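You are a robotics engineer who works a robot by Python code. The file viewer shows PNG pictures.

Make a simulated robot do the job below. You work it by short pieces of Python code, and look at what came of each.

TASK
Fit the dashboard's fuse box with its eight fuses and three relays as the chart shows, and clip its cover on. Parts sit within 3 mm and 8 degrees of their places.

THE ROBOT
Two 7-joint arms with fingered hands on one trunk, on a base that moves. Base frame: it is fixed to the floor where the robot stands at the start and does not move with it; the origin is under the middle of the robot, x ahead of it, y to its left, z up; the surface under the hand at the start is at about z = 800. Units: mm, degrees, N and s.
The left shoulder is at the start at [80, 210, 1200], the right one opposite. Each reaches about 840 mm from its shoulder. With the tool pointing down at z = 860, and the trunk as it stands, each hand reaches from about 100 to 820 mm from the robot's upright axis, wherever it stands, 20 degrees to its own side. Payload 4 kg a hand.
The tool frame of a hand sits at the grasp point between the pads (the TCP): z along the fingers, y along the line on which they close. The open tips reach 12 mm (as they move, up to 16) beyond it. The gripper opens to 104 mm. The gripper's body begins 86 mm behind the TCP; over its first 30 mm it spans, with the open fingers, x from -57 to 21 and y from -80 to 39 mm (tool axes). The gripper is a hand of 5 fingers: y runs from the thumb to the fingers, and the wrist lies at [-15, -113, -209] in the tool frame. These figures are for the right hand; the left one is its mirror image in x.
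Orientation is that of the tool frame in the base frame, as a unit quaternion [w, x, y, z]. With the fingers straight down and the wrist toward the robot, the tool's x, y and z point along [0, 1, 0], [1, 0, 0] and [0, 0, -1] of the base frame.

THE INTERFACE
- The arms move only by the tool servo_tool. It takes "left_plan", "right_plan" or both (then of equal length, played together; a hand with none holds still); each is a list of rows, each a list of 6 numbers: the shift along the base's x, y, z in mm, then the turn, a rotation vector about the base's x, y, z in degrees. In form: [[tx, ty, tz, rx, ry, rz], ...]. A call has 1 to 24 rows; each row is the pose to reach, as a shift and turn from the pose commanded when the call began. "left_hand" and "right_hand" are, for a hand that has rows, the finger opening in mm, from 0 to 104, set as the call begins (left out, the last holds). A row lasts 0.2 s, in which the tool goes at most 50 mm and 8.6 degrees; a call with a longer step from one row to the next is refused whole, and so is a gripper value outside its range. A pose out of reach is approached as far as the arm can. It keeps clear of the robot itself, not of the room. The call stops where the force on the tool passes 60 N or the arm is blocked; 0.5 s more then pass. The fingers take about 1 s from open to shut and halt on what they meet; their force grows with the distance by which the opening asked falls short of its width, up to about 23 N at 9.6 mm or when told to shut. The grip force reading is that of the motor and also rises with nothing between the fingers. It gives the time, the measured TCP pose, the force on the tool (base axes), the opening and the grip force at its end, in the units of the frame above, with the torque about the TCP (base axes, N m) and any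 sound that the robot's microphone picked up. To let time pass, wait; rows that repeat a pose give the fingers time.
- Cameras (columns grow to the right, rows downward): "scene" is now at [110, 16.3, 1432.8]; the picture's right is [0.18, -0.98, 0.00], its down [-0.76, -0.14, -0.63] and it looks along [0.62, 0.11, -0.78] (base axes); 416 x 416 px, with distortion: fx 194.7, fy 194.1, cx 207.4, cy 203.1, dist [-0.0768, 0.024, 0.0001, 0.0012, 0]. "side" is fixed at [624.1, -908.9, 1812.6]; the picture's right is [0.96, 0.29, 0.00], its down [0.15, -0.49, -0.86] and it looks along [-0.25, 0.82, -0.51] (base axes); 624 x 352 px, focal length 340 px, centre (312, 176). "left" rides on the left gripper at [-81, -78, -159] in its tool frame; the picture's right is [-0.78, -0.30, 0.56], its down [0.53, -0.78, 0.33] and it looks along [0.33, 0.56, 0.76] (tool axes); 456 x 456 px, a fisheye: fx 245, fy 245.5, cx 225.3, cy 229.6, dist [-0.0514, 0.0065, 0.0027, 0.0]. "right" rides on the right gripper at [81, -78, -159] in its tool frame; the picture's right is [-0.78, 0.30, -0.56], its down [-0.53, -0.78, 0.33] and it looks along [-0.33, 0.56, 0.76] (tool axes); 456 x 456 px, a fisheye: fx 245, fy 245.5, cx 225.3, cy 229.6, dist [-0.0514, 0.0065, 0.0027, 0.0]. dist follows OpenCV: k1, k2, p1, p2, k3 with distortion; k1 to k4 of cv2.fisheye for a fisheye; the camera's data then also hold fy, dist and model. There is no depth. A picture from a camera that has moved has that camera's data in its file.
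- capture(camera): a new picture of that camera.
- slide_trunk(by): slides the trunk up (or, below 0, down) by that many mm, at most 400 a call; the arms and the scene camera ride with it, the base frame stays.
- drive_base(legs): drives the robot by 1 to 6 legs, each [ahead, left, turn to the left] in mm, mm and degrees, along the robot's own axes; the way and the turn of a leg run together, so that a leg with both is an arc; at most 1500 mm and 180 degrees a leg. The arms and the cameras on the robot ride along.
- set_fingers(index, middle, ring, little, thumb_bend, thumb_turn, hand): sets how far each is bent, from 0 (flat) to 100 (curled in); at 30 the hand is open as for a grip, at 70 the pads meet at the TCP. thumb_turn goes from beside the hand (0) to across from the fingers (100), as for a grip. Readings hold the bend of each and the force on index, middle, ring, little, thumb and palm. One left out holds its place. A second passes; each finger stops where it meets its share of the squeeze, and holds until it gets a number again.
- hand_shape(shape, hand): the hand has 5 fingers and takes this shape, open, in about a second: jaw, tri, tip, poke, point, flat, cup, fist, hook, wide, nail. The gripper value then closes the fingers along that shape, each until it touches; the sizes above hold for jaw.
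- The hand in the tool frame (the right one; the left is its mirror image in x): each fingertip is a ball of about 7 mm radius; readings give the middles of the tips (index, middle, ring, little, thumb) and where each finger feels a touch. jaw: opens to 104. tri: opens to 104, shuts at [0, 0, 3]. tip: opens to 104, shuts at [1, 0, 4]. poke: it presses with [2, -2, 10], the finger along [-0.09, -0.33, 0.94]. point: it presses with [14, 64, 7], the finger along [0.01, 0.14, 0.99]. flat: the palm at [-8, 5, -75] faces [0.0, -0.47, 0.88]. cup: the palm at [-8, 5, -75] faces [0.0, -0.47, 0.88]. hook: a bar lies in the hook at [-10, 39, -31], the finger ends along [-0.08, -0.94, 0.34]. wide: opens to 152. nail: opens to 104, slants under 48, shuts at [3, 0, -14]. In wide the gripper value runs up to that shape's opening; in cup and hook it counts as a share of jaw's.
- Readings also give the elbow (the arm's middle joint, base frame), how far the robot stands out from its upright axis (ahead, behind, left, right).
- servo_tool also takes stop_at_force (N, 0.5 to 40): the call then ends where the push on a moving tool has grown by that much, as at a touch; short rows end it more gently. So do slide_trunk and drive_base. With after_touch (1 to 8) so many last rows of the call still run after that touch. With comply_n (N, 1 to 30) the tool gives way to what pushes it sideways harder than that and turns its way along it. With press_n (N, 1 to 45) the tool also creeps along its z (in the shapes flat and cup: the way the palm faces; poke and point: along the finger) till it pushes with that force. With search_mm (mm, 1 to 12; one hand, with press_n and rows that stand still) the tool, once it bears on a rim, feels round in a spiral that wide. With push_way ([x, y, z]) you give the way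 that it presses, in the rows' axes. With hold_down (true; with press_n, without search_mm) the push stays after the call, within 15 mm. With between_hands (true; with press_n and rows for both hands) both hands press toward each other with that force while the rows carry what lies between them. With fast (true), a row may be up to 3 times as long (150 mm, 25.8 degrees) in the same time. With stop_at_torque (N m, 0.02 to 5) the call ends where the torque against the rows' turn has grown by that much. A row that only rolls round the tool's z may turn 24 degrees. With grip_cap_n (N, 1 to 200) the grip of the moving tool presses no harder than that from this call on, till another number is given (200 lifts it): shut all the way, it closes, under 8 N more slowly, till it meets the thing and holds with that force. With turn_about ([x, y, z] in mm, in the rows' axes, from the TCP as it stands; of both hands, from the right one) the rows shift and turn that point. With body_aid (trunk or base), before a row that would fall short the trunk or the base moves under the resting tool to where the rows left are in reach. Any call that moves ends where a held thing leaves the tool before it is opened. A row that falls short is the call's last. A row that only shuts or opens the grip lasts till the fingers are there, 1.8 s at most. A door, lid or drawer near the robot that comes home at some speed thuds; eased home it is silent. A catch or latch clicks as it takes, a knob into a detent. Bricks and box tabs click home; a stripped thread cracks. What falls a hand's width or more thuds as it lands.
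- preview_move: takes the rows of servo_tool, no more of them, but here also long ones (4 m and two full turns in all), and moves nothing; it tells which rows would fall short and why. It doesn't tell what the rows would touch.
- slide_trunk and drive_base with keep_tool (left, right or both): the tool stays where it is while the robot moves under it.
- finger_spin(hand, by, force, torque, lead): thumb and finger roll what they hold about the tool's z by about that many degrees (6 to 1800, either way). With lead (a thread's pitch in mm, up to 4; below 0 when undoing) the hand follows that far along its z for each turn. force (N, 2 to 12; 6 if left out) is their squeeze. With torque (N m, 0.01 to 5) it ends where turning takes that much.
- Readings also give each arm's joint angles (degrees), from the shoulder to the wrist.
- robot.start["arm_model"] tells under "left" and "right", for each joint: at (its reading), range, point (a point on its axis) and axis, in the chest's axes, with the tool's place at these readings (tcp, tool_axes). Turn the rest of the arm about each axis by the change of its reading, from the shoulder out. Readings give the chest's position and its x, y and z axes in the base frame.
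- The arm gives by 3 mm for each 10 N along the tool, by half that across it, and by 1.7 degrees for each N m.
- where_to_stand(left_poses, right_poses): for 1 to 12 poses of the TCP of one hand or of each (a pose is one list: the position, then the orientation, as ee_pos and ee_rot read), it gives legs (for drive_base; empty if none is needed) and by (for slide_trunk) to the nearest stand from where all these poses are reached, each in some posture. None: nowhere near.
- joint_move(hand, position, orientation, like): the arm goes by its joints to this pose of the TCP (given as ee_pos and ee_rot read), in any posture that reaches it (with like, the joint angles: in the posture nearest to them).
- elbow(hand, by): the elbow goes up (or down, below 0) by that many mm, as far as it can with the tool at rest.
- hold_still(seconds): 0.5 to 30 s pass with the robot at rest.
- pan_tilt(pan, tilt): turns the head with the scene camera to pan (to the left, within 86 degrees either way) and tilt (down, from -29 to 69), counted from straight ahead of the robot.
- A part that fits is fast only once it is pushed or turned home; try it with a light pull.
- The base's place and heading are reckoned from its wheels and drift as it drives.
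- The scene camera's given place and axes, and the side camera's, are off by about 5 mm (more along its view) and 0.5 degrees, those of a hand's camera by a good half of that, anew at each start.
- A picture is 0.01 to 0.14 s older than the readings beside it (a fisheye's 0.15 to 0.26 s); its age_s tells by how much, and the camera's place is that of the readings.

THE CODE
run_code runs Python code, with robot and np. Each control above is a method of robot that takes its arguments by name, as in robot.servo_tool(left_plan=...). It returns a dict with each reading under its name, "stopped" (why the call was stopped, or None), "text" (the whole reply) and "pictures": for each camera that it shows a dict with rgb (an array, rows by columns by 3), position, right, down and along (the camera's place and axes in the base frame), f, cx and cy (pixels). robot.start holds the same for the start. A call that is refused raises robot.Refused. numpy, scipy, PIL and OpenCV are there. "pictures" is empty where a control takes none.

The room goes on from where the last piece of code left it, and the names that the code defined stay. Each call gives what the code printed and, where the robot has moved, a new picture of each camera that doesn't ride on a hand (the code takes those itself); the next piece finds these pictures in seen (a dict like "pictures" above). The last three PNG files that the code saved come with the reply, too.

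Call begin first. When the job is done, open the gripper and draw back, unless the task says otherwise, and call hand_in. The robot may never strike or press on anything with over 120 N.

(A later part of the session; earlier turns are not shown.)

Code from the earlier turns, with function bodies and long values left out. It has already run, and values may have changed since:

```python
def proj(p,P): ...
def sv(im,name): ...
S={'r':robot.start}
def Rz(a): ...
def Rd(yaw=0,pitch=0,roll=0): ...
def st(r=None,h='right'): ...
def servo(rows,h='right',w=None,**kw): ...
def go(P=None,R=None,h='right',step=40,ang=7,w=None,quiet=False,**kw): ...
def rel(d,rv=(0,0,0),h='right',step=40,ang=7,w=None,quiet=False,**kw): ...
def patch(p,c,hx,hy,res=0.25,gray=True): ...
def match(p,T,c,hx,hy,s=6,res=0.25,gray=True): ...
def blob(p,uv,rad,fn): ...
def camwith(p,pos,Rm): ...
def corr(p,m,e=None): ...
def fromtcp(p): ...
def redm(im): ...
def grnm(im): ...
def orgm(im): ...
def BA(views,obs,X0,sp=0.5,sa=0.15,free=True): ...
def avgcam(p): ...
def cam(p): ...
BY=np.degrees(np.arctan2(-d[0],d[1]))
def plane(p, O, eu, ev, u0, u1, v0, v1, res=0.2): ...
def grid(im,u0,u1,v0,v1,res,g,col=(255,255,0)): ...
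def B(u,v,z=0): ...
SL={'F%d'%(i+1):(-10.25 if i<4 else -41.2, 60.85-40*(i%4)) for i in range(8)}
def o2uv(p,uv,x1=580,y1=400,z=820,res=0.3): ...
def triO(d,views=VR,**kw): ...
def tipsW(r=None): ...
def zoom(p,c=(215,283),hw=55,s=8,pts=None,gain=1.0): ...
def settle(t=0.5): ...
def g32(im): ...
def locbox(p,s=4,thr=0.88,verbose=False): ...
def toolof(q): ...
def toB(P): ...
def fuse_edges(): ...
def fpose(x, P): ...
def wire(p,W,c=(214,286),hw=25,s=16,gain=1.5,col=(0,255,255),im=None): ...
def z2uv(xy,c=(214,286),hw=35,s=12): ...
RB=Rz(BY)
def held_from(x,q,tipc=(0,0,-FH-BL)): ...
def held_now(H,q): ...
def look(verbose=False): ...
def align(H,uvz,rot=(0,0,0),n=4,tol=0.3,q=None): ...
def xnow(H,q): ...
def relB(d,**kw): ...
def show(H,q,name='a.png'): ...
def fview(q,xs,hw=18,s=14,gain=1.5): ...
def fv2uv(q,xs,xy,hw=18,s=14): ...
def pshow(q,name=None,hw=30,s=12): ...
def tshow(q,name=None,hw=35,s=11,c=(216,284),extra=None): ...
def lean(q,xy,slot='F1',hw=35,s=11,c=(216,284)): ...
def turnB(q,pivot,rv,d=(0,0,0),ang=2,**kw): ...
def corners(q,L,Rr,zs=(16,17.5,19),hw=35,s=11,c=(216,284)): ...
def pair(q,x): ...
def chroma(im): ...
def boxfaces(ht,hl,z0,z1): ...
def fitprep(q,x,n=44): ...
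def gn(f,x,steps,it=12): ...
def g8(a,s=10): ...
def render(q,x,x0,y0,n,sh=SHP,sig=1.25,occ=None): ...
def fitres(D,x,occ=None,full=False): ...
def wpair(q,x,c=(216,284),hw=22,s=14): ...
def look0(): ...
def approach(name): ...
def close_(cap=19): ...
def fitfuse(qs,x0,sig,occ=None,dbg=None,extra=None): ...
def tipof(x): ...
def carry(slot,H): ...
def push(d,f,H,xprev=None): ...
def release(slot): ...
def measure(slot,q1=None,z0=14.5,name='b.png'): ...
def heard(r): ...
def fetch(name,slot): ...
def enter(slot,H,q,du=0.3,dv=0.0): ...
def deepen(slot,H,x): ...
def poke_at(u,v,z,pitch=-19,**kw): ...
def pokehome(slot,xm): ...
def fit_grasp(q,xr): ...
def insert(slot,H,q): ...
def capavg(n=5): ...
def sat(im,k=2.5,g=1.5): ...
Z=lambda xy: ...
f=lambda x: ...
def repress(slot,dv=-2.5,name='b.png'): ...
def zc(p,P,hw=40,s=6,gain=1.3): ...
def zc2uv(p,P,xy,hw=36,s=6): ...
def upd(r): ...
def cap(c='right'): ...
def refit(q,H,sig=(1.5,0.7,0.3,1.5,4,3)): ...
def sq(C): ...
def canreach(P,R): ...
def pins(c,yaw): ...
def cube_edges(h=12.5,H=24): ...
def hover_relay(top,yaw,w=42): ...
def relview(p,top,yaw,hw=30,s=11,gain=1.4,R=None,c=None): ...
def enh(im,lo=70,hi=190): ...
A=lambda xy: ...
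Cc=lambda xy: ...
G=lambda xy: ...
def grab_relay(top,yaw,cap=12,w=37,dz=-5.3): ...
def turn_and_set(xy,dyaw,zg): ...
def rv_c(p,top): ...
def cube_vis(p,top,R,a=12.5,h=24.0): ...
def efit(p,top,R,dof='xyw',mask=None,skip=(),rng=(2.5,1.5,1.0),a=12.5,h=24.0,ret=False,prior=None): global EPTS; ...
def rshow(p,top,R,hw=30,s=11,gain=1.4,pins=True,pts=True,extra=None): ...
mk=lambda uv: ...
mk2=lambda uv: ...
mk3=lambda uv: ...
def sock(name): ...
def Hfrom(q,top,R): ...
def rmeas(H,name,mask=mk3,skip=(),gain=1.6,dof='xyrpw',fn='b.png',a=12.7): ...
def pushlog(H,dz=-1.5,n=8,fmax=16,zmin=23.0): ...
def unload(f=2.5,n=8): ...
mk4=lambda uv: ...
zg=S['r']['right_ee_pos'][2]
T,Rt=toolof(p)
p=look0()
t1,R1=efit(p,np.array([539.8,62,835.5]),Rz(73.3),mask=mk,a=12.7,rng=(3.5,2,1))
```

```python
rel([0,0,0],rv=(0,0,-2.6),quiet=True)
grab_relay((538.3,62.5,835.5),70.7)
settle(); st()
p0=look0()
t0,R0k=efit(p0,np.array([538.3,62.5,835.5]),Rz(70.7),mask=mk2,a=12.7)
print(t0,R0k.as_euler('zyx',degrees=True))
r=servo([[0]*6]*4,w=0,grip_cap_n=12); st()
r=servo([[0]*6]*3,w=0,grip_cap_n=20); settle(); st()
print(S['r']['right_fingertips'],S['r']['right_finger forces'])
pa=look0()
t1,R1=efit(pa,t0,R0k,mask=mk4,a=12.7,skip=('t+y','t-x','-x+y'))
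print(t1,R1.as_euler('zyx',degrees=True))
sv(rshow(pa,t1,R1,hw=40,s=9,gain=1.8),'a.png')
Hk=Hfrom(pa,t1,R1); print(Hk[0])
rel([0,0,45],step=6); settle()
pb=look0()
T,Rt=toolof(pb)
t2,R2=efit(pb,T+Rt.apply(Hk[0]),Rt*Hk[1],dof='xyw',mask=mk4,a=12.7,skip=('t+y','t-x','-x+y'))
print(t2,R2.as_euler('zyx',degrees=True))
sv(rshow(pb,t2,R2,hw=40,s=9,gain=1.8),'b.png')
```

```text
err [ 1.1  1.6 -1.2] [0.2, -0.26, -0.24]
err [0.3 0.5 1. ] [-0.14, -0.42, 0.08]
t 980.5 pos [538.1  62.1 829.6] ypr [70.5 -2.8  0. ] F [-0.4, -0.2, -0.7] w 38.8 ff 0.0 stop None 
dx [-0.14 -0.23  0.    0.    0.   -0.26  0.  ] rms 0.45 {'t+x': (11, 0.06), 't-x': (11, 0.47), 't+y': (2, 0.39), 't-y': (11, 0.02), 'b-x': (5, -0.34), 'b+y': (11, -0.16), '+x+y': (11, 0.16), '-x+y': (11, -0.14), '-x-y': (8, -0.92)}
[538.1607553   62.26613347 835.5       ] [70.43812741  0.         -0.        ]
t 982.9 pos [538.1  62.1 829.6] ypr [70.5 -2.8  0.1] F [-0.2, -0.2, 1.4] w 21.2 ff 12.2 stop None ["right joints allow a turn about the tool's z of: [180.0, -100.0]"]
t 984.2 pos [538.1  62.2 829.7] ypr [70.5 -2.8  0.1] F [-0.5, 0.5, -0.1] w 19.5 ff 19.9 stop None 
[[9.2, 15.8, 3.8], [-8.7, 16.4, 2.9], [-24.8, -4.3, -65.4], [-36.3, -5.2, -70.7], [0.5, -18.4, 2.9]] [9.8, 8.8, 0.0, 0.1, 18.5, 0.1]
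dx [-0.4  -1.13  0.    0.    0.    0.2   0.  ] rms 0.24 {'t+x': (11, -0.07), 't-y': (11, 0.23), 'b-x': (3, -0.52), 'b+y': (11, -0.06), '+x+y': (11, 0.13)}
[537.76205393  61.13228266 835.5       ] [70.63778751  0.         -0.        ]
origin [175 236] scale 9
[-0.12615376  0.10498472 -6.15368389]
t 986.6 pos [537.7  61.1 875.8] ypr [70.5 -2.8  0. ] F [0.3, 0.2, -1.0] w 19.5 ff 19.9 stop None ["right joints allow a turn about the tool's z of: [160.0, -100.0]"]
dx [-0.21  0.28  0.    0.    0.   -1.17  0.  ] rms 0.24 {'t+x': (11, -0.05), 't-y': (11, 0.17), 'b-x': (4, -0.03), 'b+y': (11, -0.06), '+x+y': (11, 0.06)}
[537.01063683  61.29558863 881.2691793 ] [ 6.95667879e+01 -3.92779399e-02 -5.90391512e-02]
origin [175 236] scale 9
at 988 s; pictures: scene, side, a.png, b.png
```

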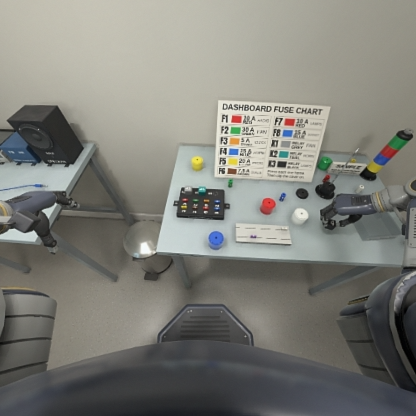

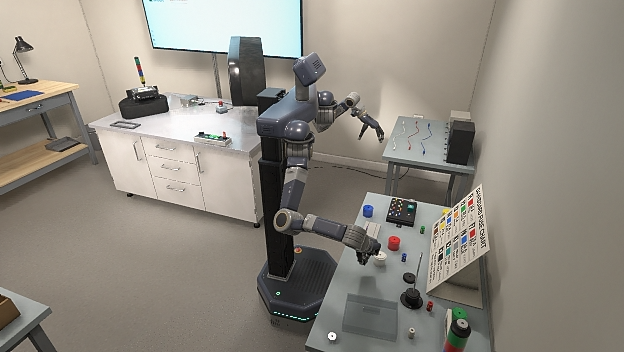

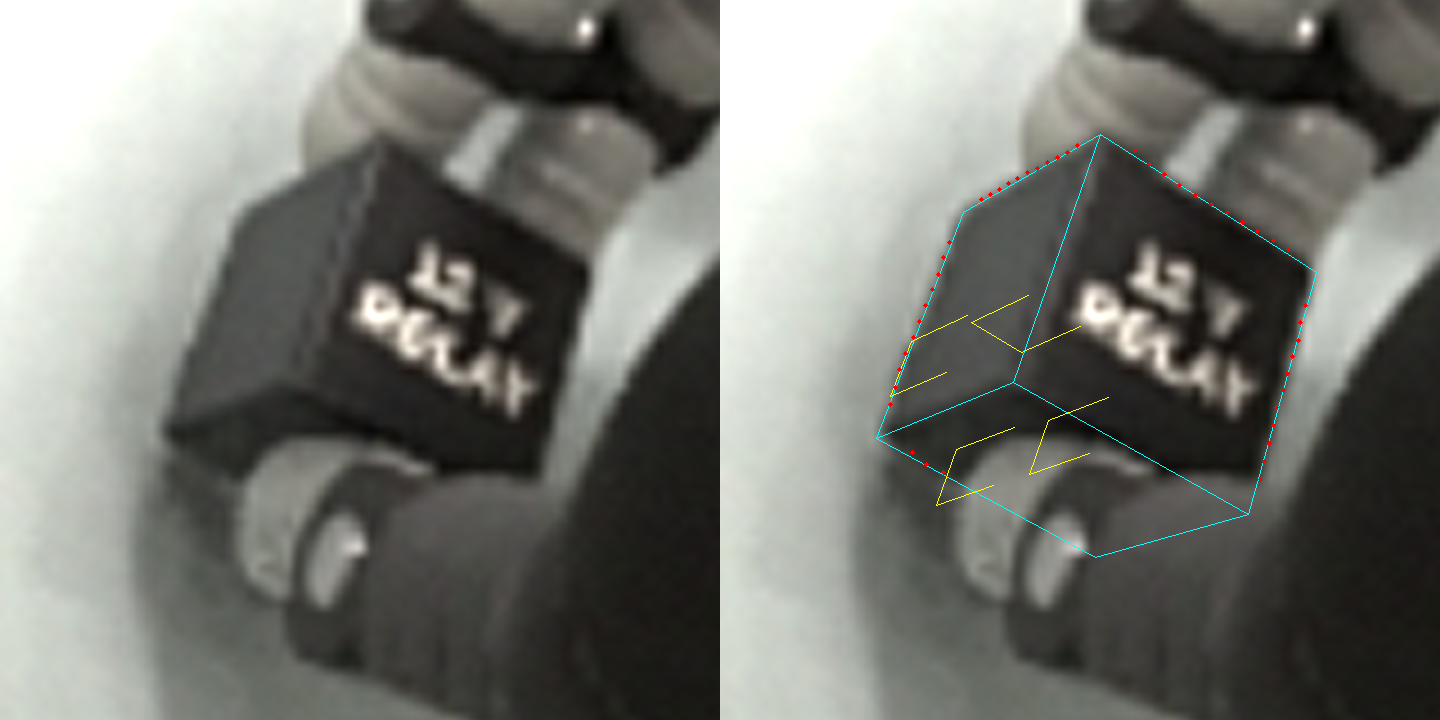

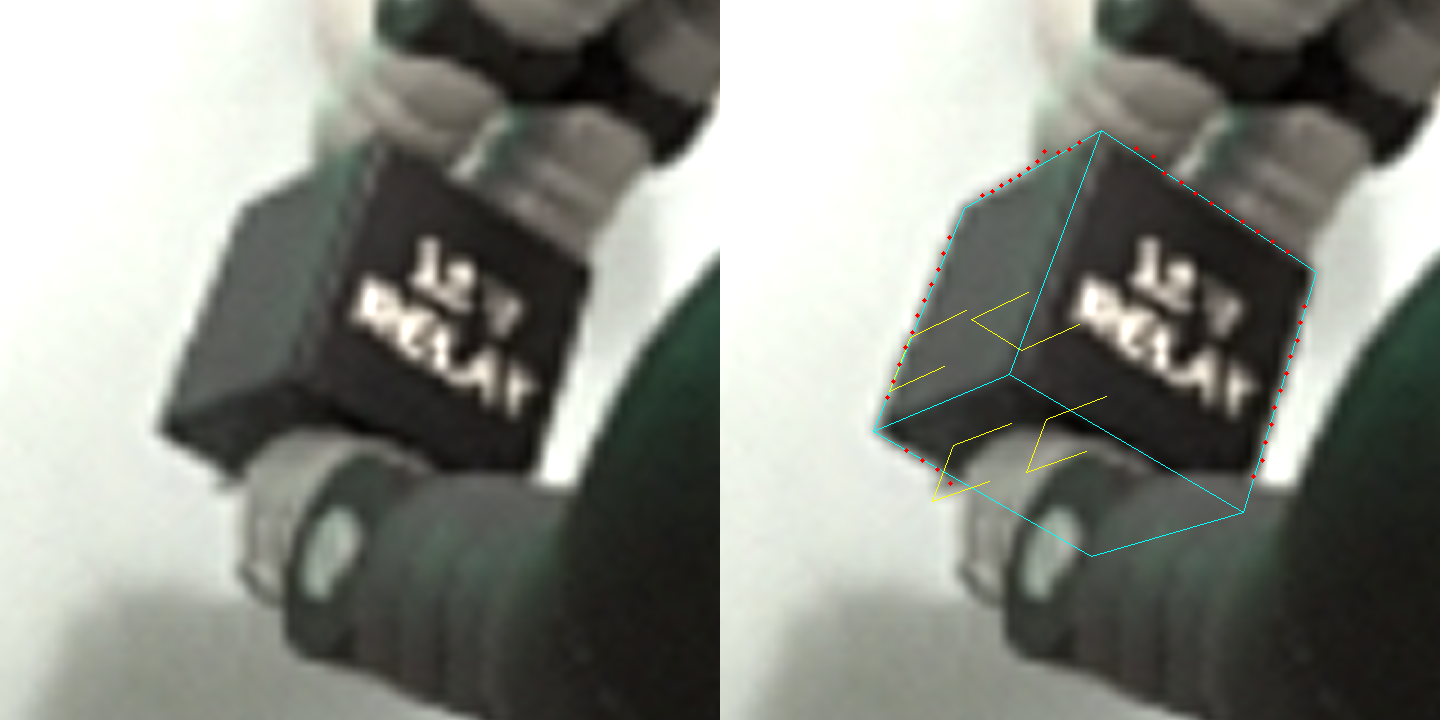

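```python
Hk=Hfrom(pb,t2-np.array([0,0,0.45])+0*t2,R2)
SK=('t+y','t-x','-x+y')
rel([0,0,50],step=15,quiet=True)
Rw=RB*Hk[1].inv()
Pk=B(*SL['K3'],35+50)-Rw.apply(Hk[0]); print(Pk)
go([580,250,930],Rd(35,-3),step=30,quiet=True)
go(Pk+[0,0,10],Rw,step=30)
print(S['r']['right_elbow'],S['r']['right_joint angles'])
q=align(Hk,(*SL['K3'],75),n=1)
q,t2,R2=rmeas(Hk,'K3',dof='xyw',mask=mk4,skip=SK,fn='a.png',gain=1.8)
Hk=Hfrom(q,t2,R2)
q=align(Hk,(*SL['K3'],41),n=2,q=q)
q,t2,R2=rmeas(Hk,'K3',dof='xyw',mask=mk4,skip=SK,gain=2.2)
print(S['r']['right_fingertips'],S['r']['right_finger forces'])
```

```text
[694.64389778 439.70209444 910.86333984]
t 993.3 pos [693.8 439.3 923.4] ypr [-2.4 -2.9  0.1] F [0.2, 0.4, -0.6] w 18.7 ff 19.6 stop None ["right joints allow a turn about the tool's z of: [120.0, -160.0]"]
[425.2, 194.5, 1000.4] [15.7, 50.9, -61.3, 90.5, 14.1, -88.7, 52.1]
 tip [ 33.09 -51.39  96.87] rot [-0.1 -0.   0.4] n 10 F [-0.01, 0.06, -0.28]
 tip [ 33.58 -51.48  74.45] rot [-0.2 -0.1 -0.1] n 10 F [0.1, -0.1, -0.42]
dx [0.24 0.04 0.   0.   0.   1.02 0.  ] rms 0.2 {'t+x': (11, -0.1), 't-y': (11, 0.22), 'b-x': (4, 0.07), 'b+y': (11, -0.08), '+x+y': (11, 0.15)}
H says [array([ 33.51, -51.24,  74.31]), array([-0.21, -0.03, -0.07])] fit [ 33.75 -51.19  74.31] [-0.21 -0.03  0.95]
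origin [178 240] scale 12
 tip [ 33.75 -51.19  74.31] rot [-0.2 -0.   1. ] n 10 F [0.24, -0.19, -0.26]
 tip [ 33.6  -50.82  40.97] rot [0.2 0.2 0.4] n 10 F [-0.06, -0.17, -0.54]
 tip [ 34.53 -50.87  41.35] rot [0.2 0.2 0.4] n 10 F [0.01, -0.2, -0.52]
dx [ 0.03  0.04  0.    0.    0.   -0.07  0.  ] rms 0.22 {'t+x': (11, -0.09), 't-y': (11, 0.18), 'b-x': (4, 0.0), 'b+y': (11, -0.03), '+x+y': (11, 0.17)}
H says [array([ 34.52, -50.89,  41.33]), array([0.21, 0.18, 0.44])] fit [ 34.55 -50.84  41.33] [0.21 0.18 0.37]
origin [178 240] scale 12
[[8.6, 15.9, 3.4], [-7.9, 16.4, 4.0], [-24.8, -4.3, -65.4], [-36.3, -5.2, -70.7], [0.7, -18.7, 3.2]] [9.1, 9.5, 0.1, 0.1, 18.6, 0.0]
at 999 s; pictures: scene, side, a.png, b.png
```

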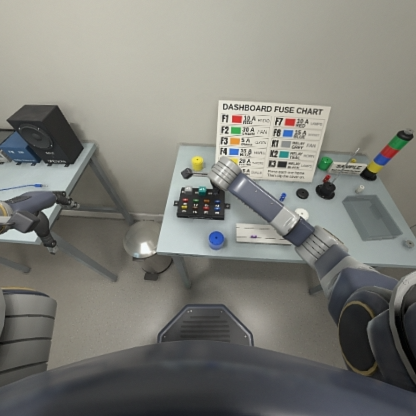

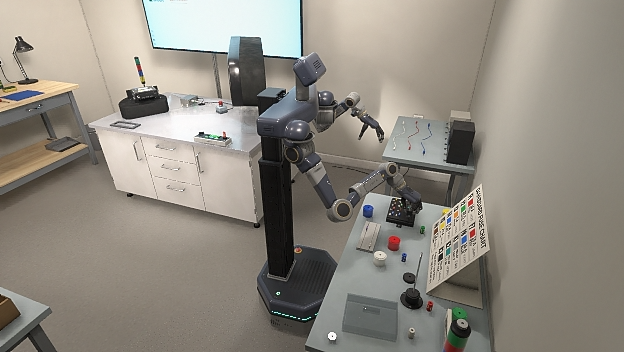

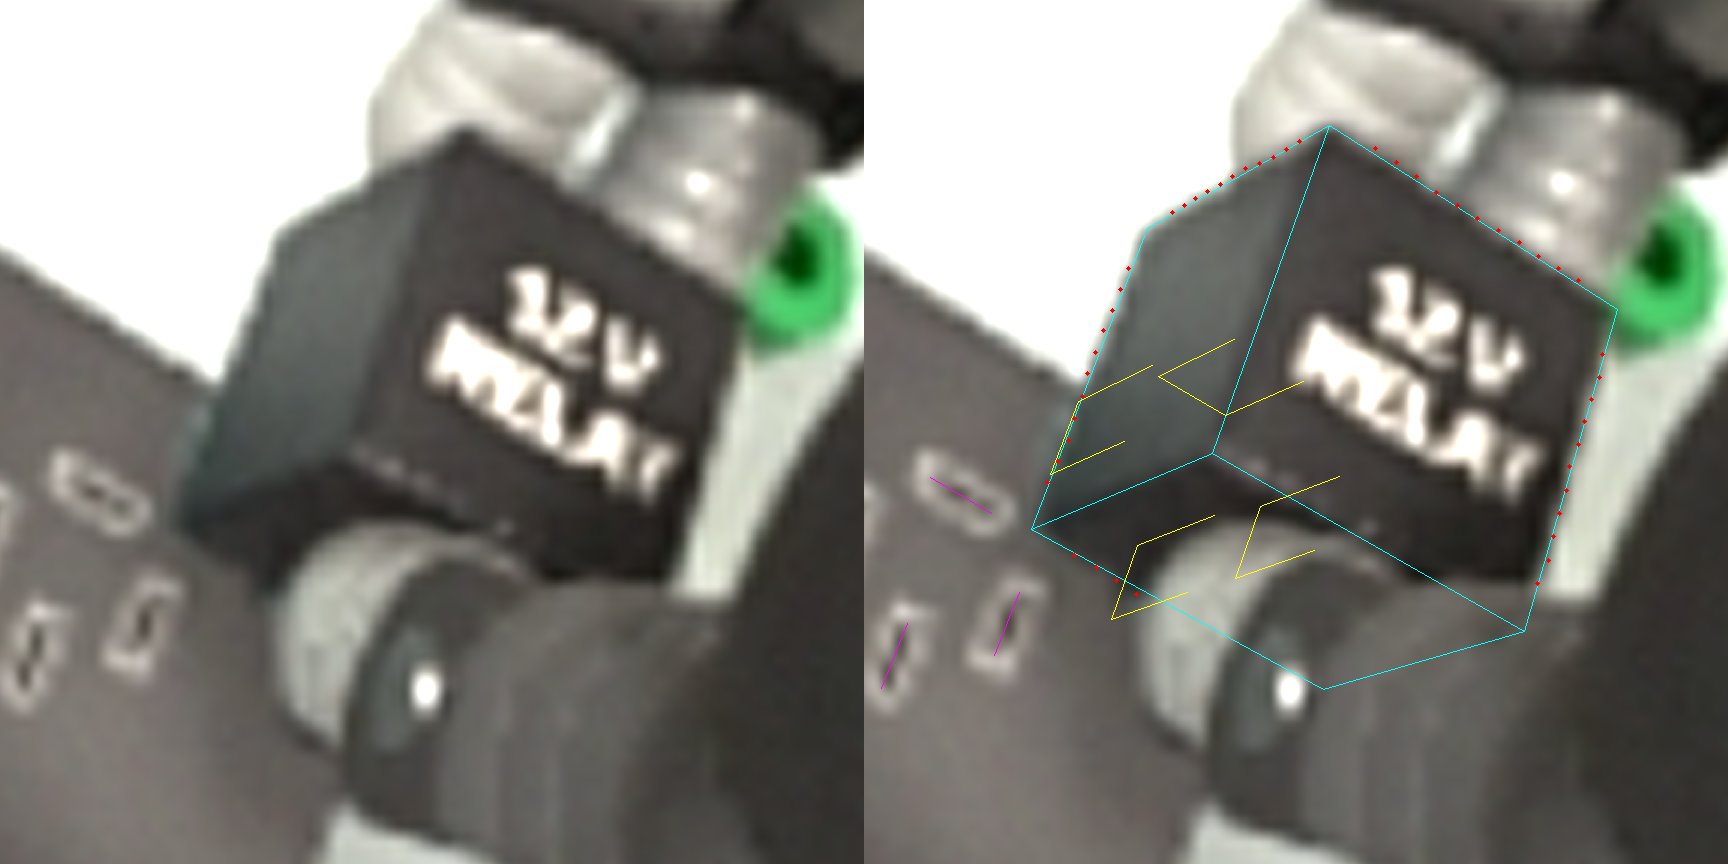

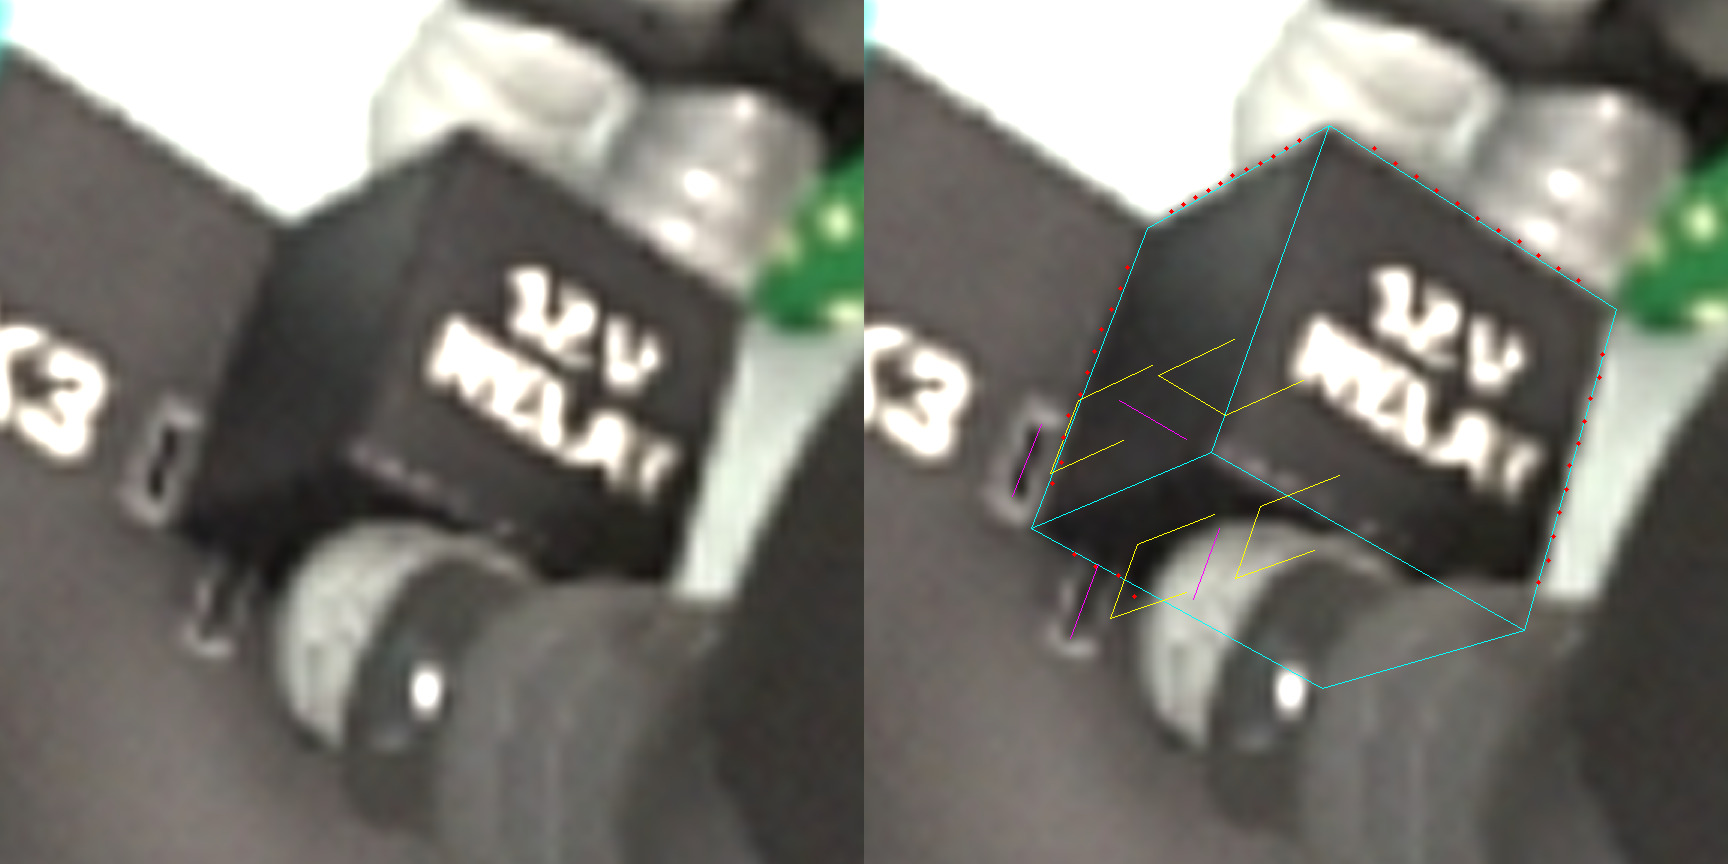

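```python
Hk=Hfrom(q,t2,R2)
q=align(Hk,(34.4,-51.4,36.5),n=4,tol=0.3,q=q)
q=pushlog(Hk,dz=-1.2,n=8,fmax=3)
q,t2,R2=rmeas(Hk,'K3',dof='xyw',mask=mk4,skip=SK,gain=2.2)
```

```text
tip [ 34.55 -50.84  41.33] rot [0.2 0.2 0.4] n 10 F [0.14, -0.01, 0.05]
 tip [ 34.61 -52.08  36.28] rot [0.2 0.2 0.4] n 10 F [-0.3, 0.18, -0.3]
 tip [ 35.55 -51.16  36.8 ] rot [0.2 0.1 0.4] n 10 F [0.11, -0.06, -0.46]
 tip [ 34.41 -51.43  35.85] rot [0.2 0.2 0.4] n 10 F [-0.47, 0.19, -0.52]
[ 34.37 -50.62  35.2 ] [0.2 0.2 0.4] F [-0.1 -0.5 -0.3] w 18.6
[ 34.26 -50.98  34.05] [0.2 0.2 0.4] F [ 0.1  0.1 -0.1] w 18.6
[ 33.99 -51.2   33.22] [0.2 0.1 0.4] F [ 0.8 -0.6  0.2] w 18.7
[ 33.92 -50.75  32.23] [0.2 0.1 0.4] F [0.7 1.1 2.1] w 19.1
[ 33.95 -50.95  31.85] [0.2 0.1 0.4] F [0.5 0.2 3.2] w 19.1
dx [ 0.41 -0.82  0.    0.    0.   -0.5   0.  ] rms 0.26 {'t+x': (11, -0.03), 't-y': (11, 0.21), 'b-x': (3, -0.1), 'b+y': (11, -0.18), '+x+y': (10, 0.08)}
H says [array([ 33.96, -50.95,  31.85]), array([0.22, 0.11, 0.37])] fit [ 34.42 -51.74  31.85] [ 0.22  0.11 -0.13]
origin [179 240] scale 12
at 1012 s; pictures: scene, side, b.png
```

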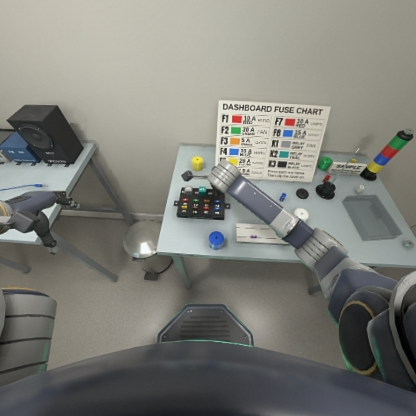

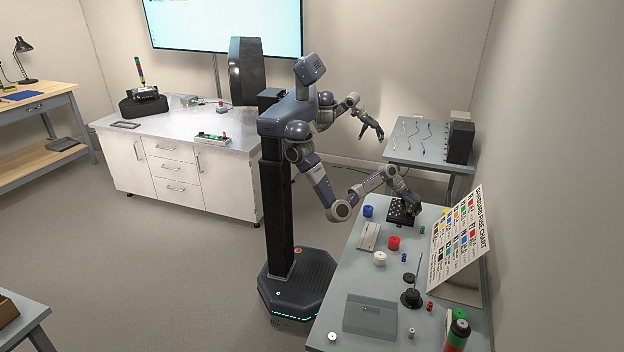

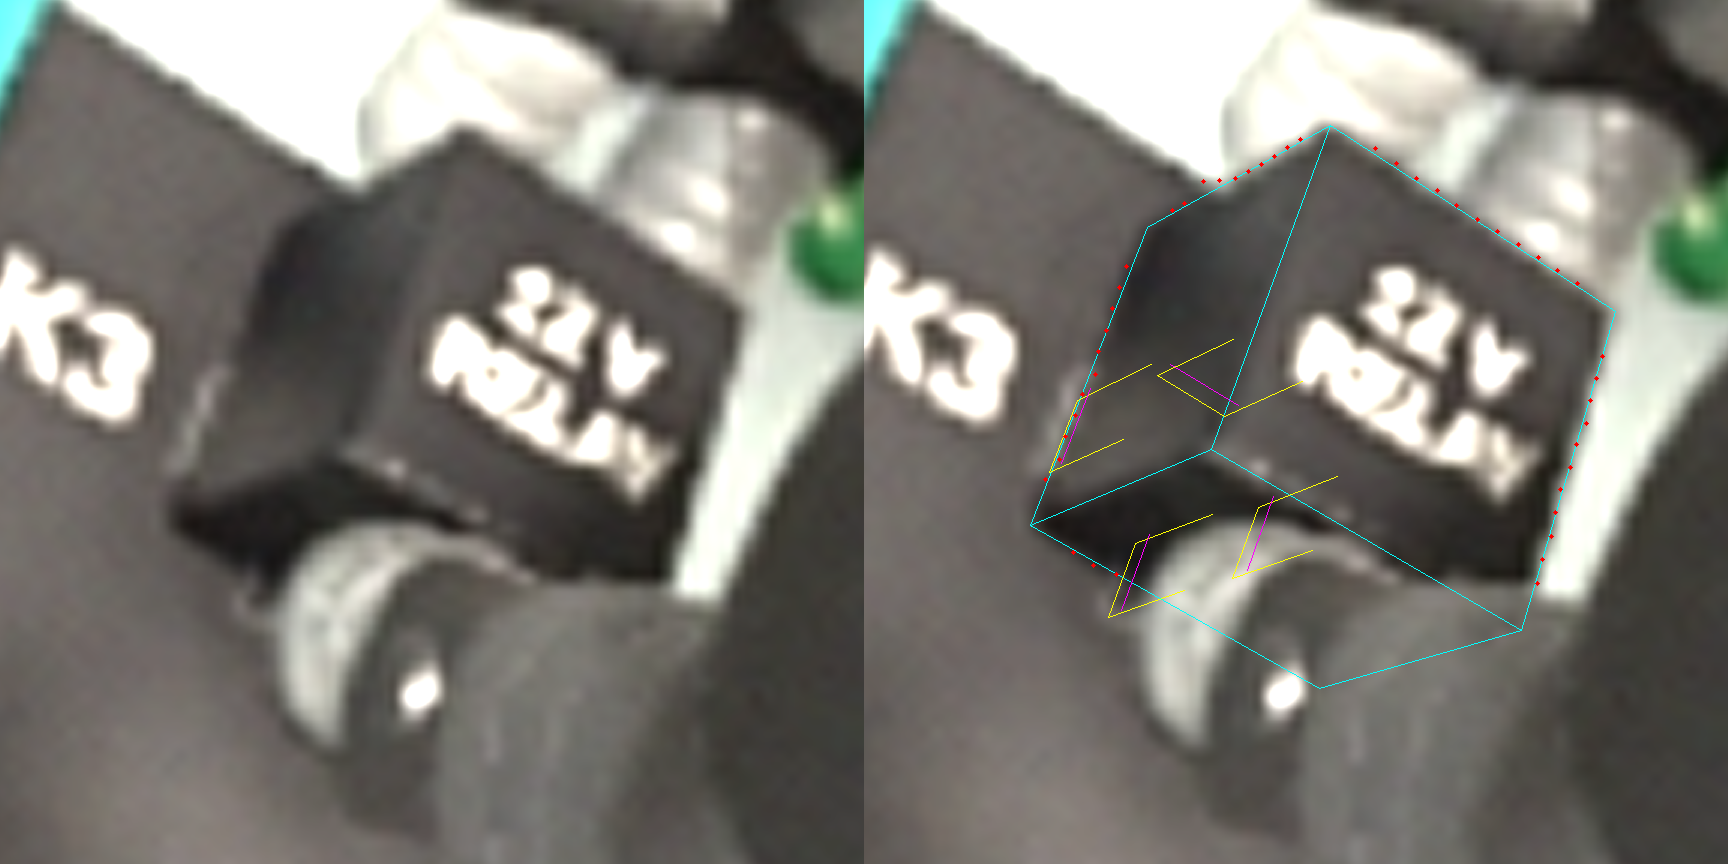

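```python
q=pushlog(Hk,dz=-2,n=5,fmax=12)
if held_now(Hk,q)[0][2]<30:
    q=pushlog(Hk,dz=-2,n=8,fmax=25,zmin=20)
q,t2,R2=rmeas(Hk,'K3',dof='xyw',mask=mk4,skip=SK,gain=2.2)
```

```text
[ 34.06 -51.09  30.79] [0.2 0.1 0.3] F [0.7 0.4 5.5] w 19.0
[ 34.1  -50.99  30.35] [ 0.3 -0.   0.3] F [0.6 0.4 6.8] w 19.4
[ 34.32 -50.96  28.89] [ 0.3 -0.   0.4] F [-0.5  0.2  8.5] w 19.9
[ 34.58 -50.87  28.13] [ 0.3 -0.   0.4] F [-1.  -0.  11.1] w 19.6
[ 34.41 -50.64  27.41] [ 0.3 -0.4  0. ] F [-0.3 -0.5 12.5] w 19.6
[ 34.26 -50.75  26.85] [ 0.3 -0.5  0. ] F [-0.4  0.  14.9] w 19.7
[ 34.6  -50.69  26.29] [ 0.4 -0.5  0. ] F [-1.8 -0.1 16.4] w 19.9
   >>> 1026.6 heard: snap
[ 34.61 -50.57  22.29] [ 0.3 -0.5 -0. ] F [-1.6 -0.3 14.3] w 19.9
dx [ 0.49 -1.42  0.    0.    0.    0.6   0.  ] rms 0.26 {'t+x': (11, -0.15), 't-y': (11, 0.27), 'b-x': (3, 0.31), 'b+y': (6, 0.03), '+x+y': (11, 0.18)}
H says [array([ 34.61, -50.57,  22.28]), array([ 0.33, -0.45, -0.01])] fit [ 35.19 -51.96  22.28] [ 0.33 -0.45  0.6 ]
origin [180 240] scale 12
at 1028 s; pictures: scene, side, b.png
```

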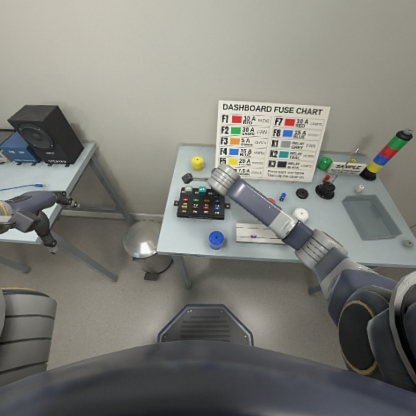

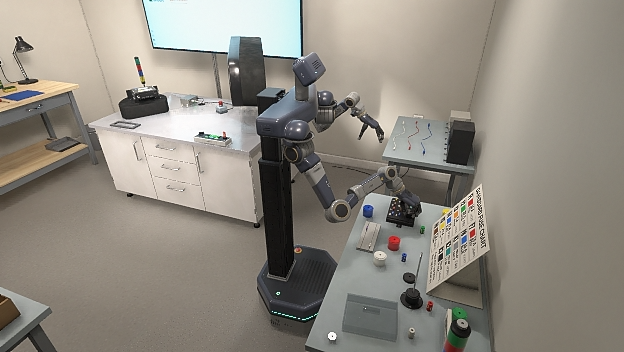

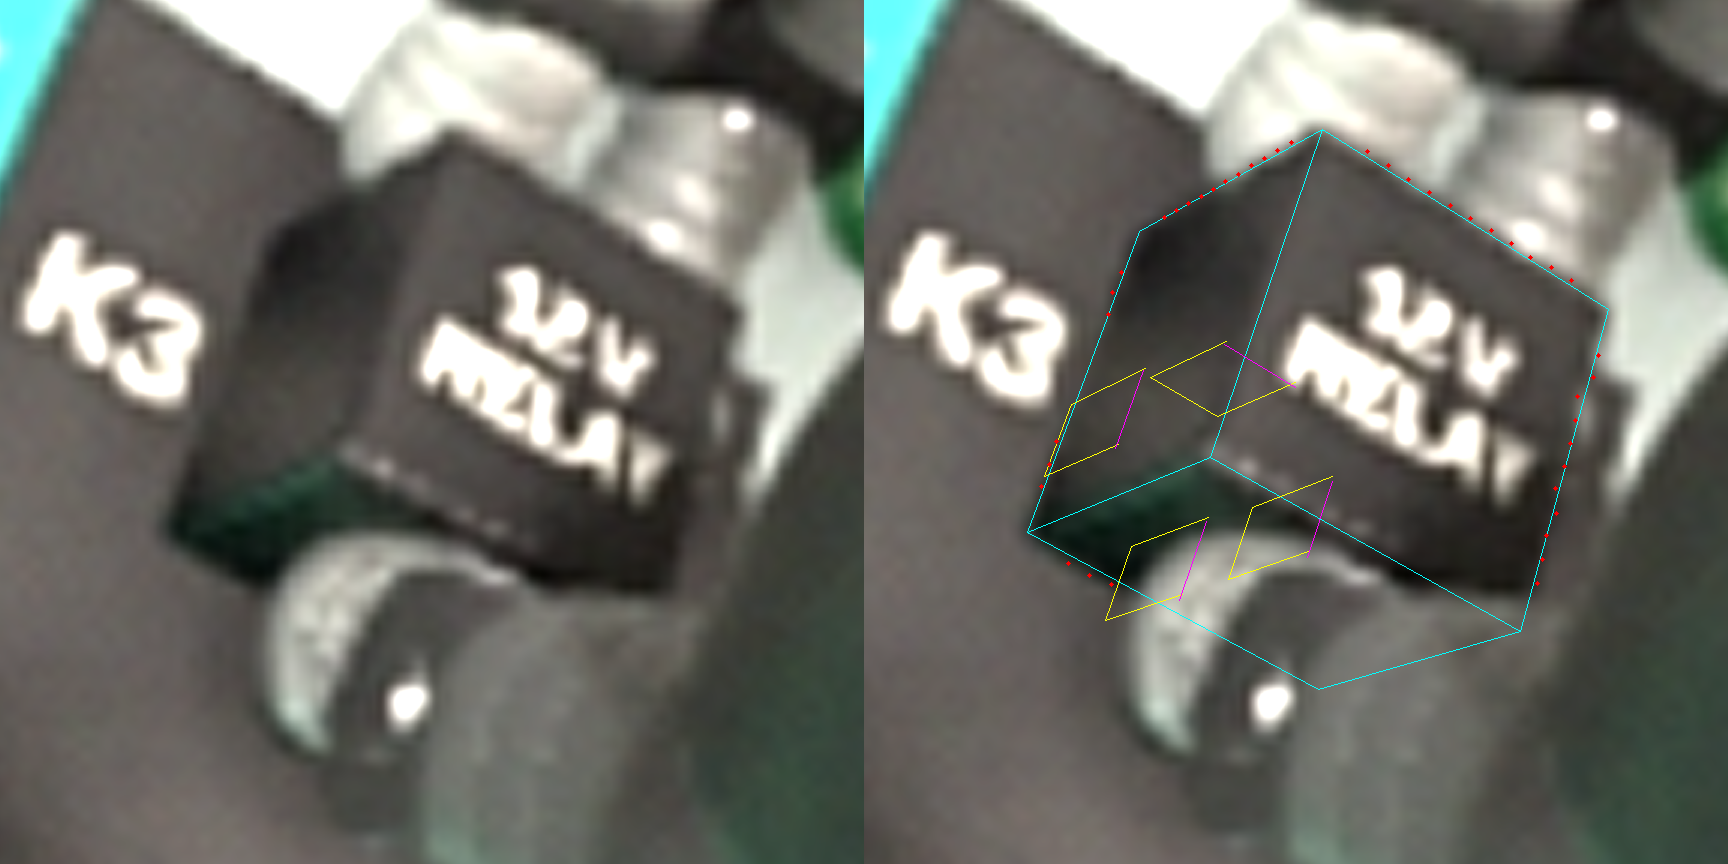

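```python
q=pushlog(Hk,n=3,fmax=24,zmin=18)
unload()
servo([[0]*6]*4,w=36); st()
relB([0,0,30],step=5)
q=look(True)
t2,R2=efit(q,B(*SL['K3'],23.5),RB,dof='xyw',mask=mk,a=12.7,skip=SK)
print(toB(t2),(RB.inv()*R2).as_rotvec(degrees=True))
rel([0,0,30],step=15,quiet=True)
go(B(50,-80,75),Rd(BY,-3),step=25)
qa=look(True)
sv(zoom(qa,(150,300),110,6,gain=1.5),'a.png')
```

```text
[ 34.72 -50.9   21.74] [ 0.4 -0.5  0. ] F [-1.9 -0.4 17.5] w 19.9
[ 34.61 -50.89  21.64] [ 0.4 -0.6 -0. ] F [-0.6  0.  18.6] w 20.0
[ 34.57 -50.88  21.51] [ 0.4 -0.7 -0. ] F [-1.1 -0.4 20.4] w 20.1
F [-0.1  0.8 13.9]
F [0.7 0.8 8.9]
F [2.  0.7 5. ]
F [2.4 0.8 3.6]
F [2.6 1.4 1.6]
t 1041.4 pos [692.8 440.  847.4] ypr [-3.8 -2.7  0.4] F [0.5, -0.3, -0.1] w 36.3 ff 0.0 stop None ["right joints allow a turn about the tool's z of: [110.0, -150.0]"]
t 1043.1 pos [695.1 439.8 876.2] ypr [-3.8 -2.7  0.4] F [0.0, -0.3, -0.5] w 36.3 ff 0.1 stop None ["right joints allow a turn about the tool's z of: [70.0, -150.0]"]
labels 10 e [-0.44 -0.13  0.72 -0.02  0.    0.02] rms 0.02
dx [ 0.2  -0.46  0.    0.    0.    0.03  0.  ] rms 0.35 {'t+x': (11, 0.03), 't-y': (7, 0.54), 'b-x': (10, -0.08), 'b+y': (6, 0.05), '+x+y': (10, 0.31)}
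[ 34.32668593 -51.44738849  23.5       ] [0.         0.         0.02517366]
t 1045.3 pos [706.8 408.1 907.5] ypr [-3.7 -2.8 -0.2] F [0.9, -0.3, 0.2] w 35.9 ff 0.0 stop None ["right joints allow a turn about the tool's z of: [60.0, -150.0]"]
labels 10 e [ 1.04  0.14  0.43  0.01 -0.07  0.01] rms 0.03
at 1046 s; pictures: scene, side, a.png
```

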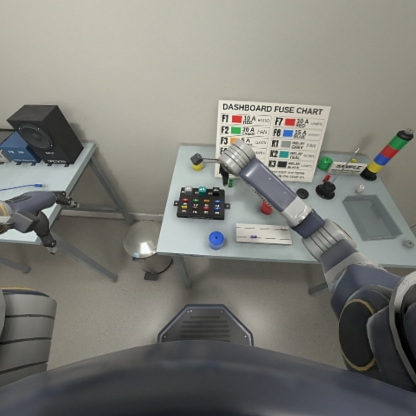

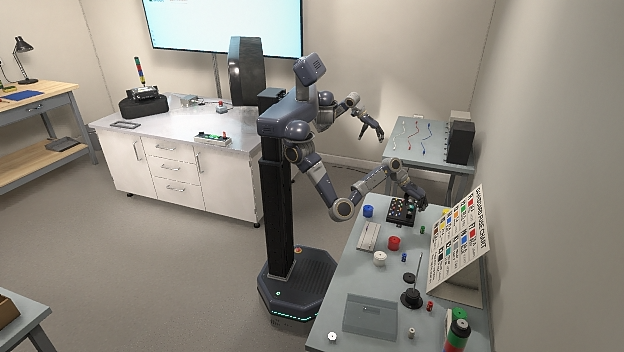

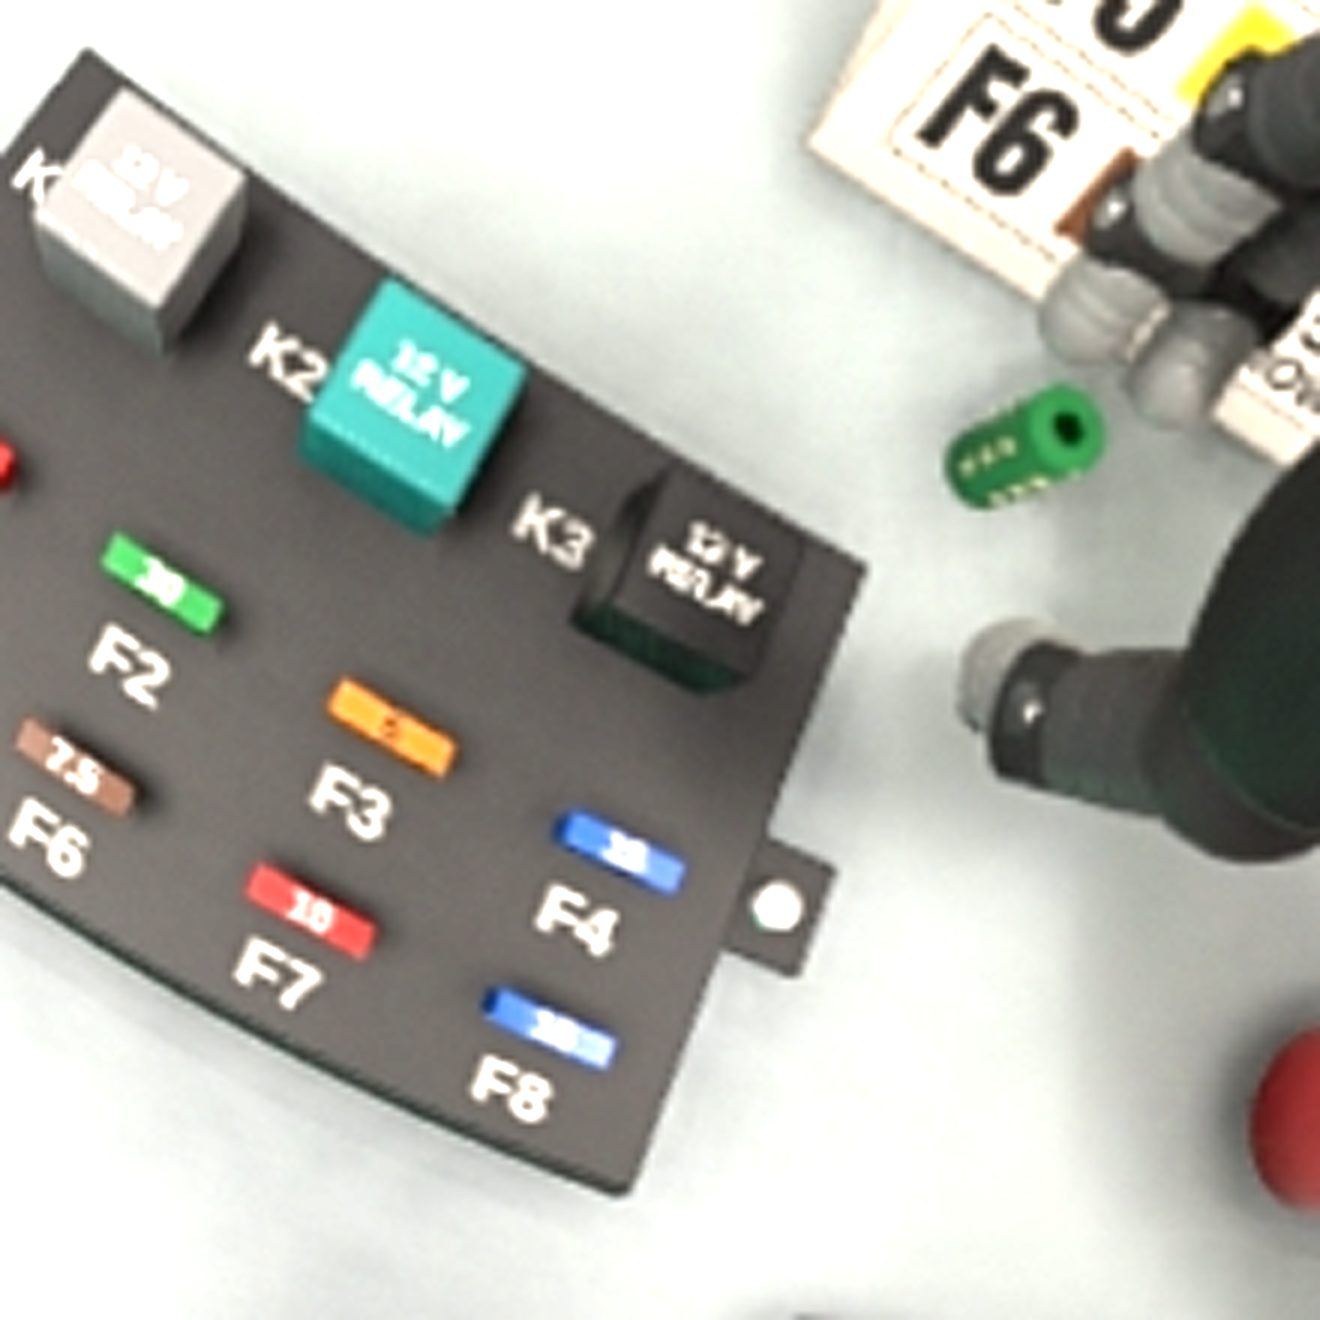

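```python
robot_r=robot.elbow(hand='right',by=80); upd(robot_r)
go(B(-110,-60,70),Rd(BY,-3),step=25)
qb=look(True)
c=proj(qb,np.array([B(-3,0,-10)]))[0]; print(c)
sv(zoom(qb,tuple(np.round(c).astype(int)),95,7,gain=1.8),'a.png')
go(B(-30,130,60),Rd(BY,-3),step=25)
qc=look0()
c=proj(qc,np.array([B(-3,30,-10)]))[0]; print(c)
sv(zoom(qc,tuple(np.round(c).astype(int)),95,7,gain=1.8),'b.png')
```

```text
t 1048.8 pos [552.4 440.7 901.3] ypr [-3.7 -3.2 -0.1] F [-0.4, 0.2, 0.4] w 35.9 ff 0.1 stop None ["right joints allow a turn about the tool's z of: [20.0, -250.0]"]
labels 11 e [-0.32  0.5   0.36  0.03 -0.02 -0.03] rms 0.05
[170.8619596 191.9501945]
t 1051.8 pos [642.  624.5 891.6] ypr [-3.8 -2.9  0.3] F [1.3, -0.4, -0.1] w 35.9 ff 0.1 stop None ["right joints allow a turn about the tool's z of: [70.0, -140.0]"]
[258.4184991  305.03887379]
at 1052 s; pictures: scene, side, a.png, b.png
```

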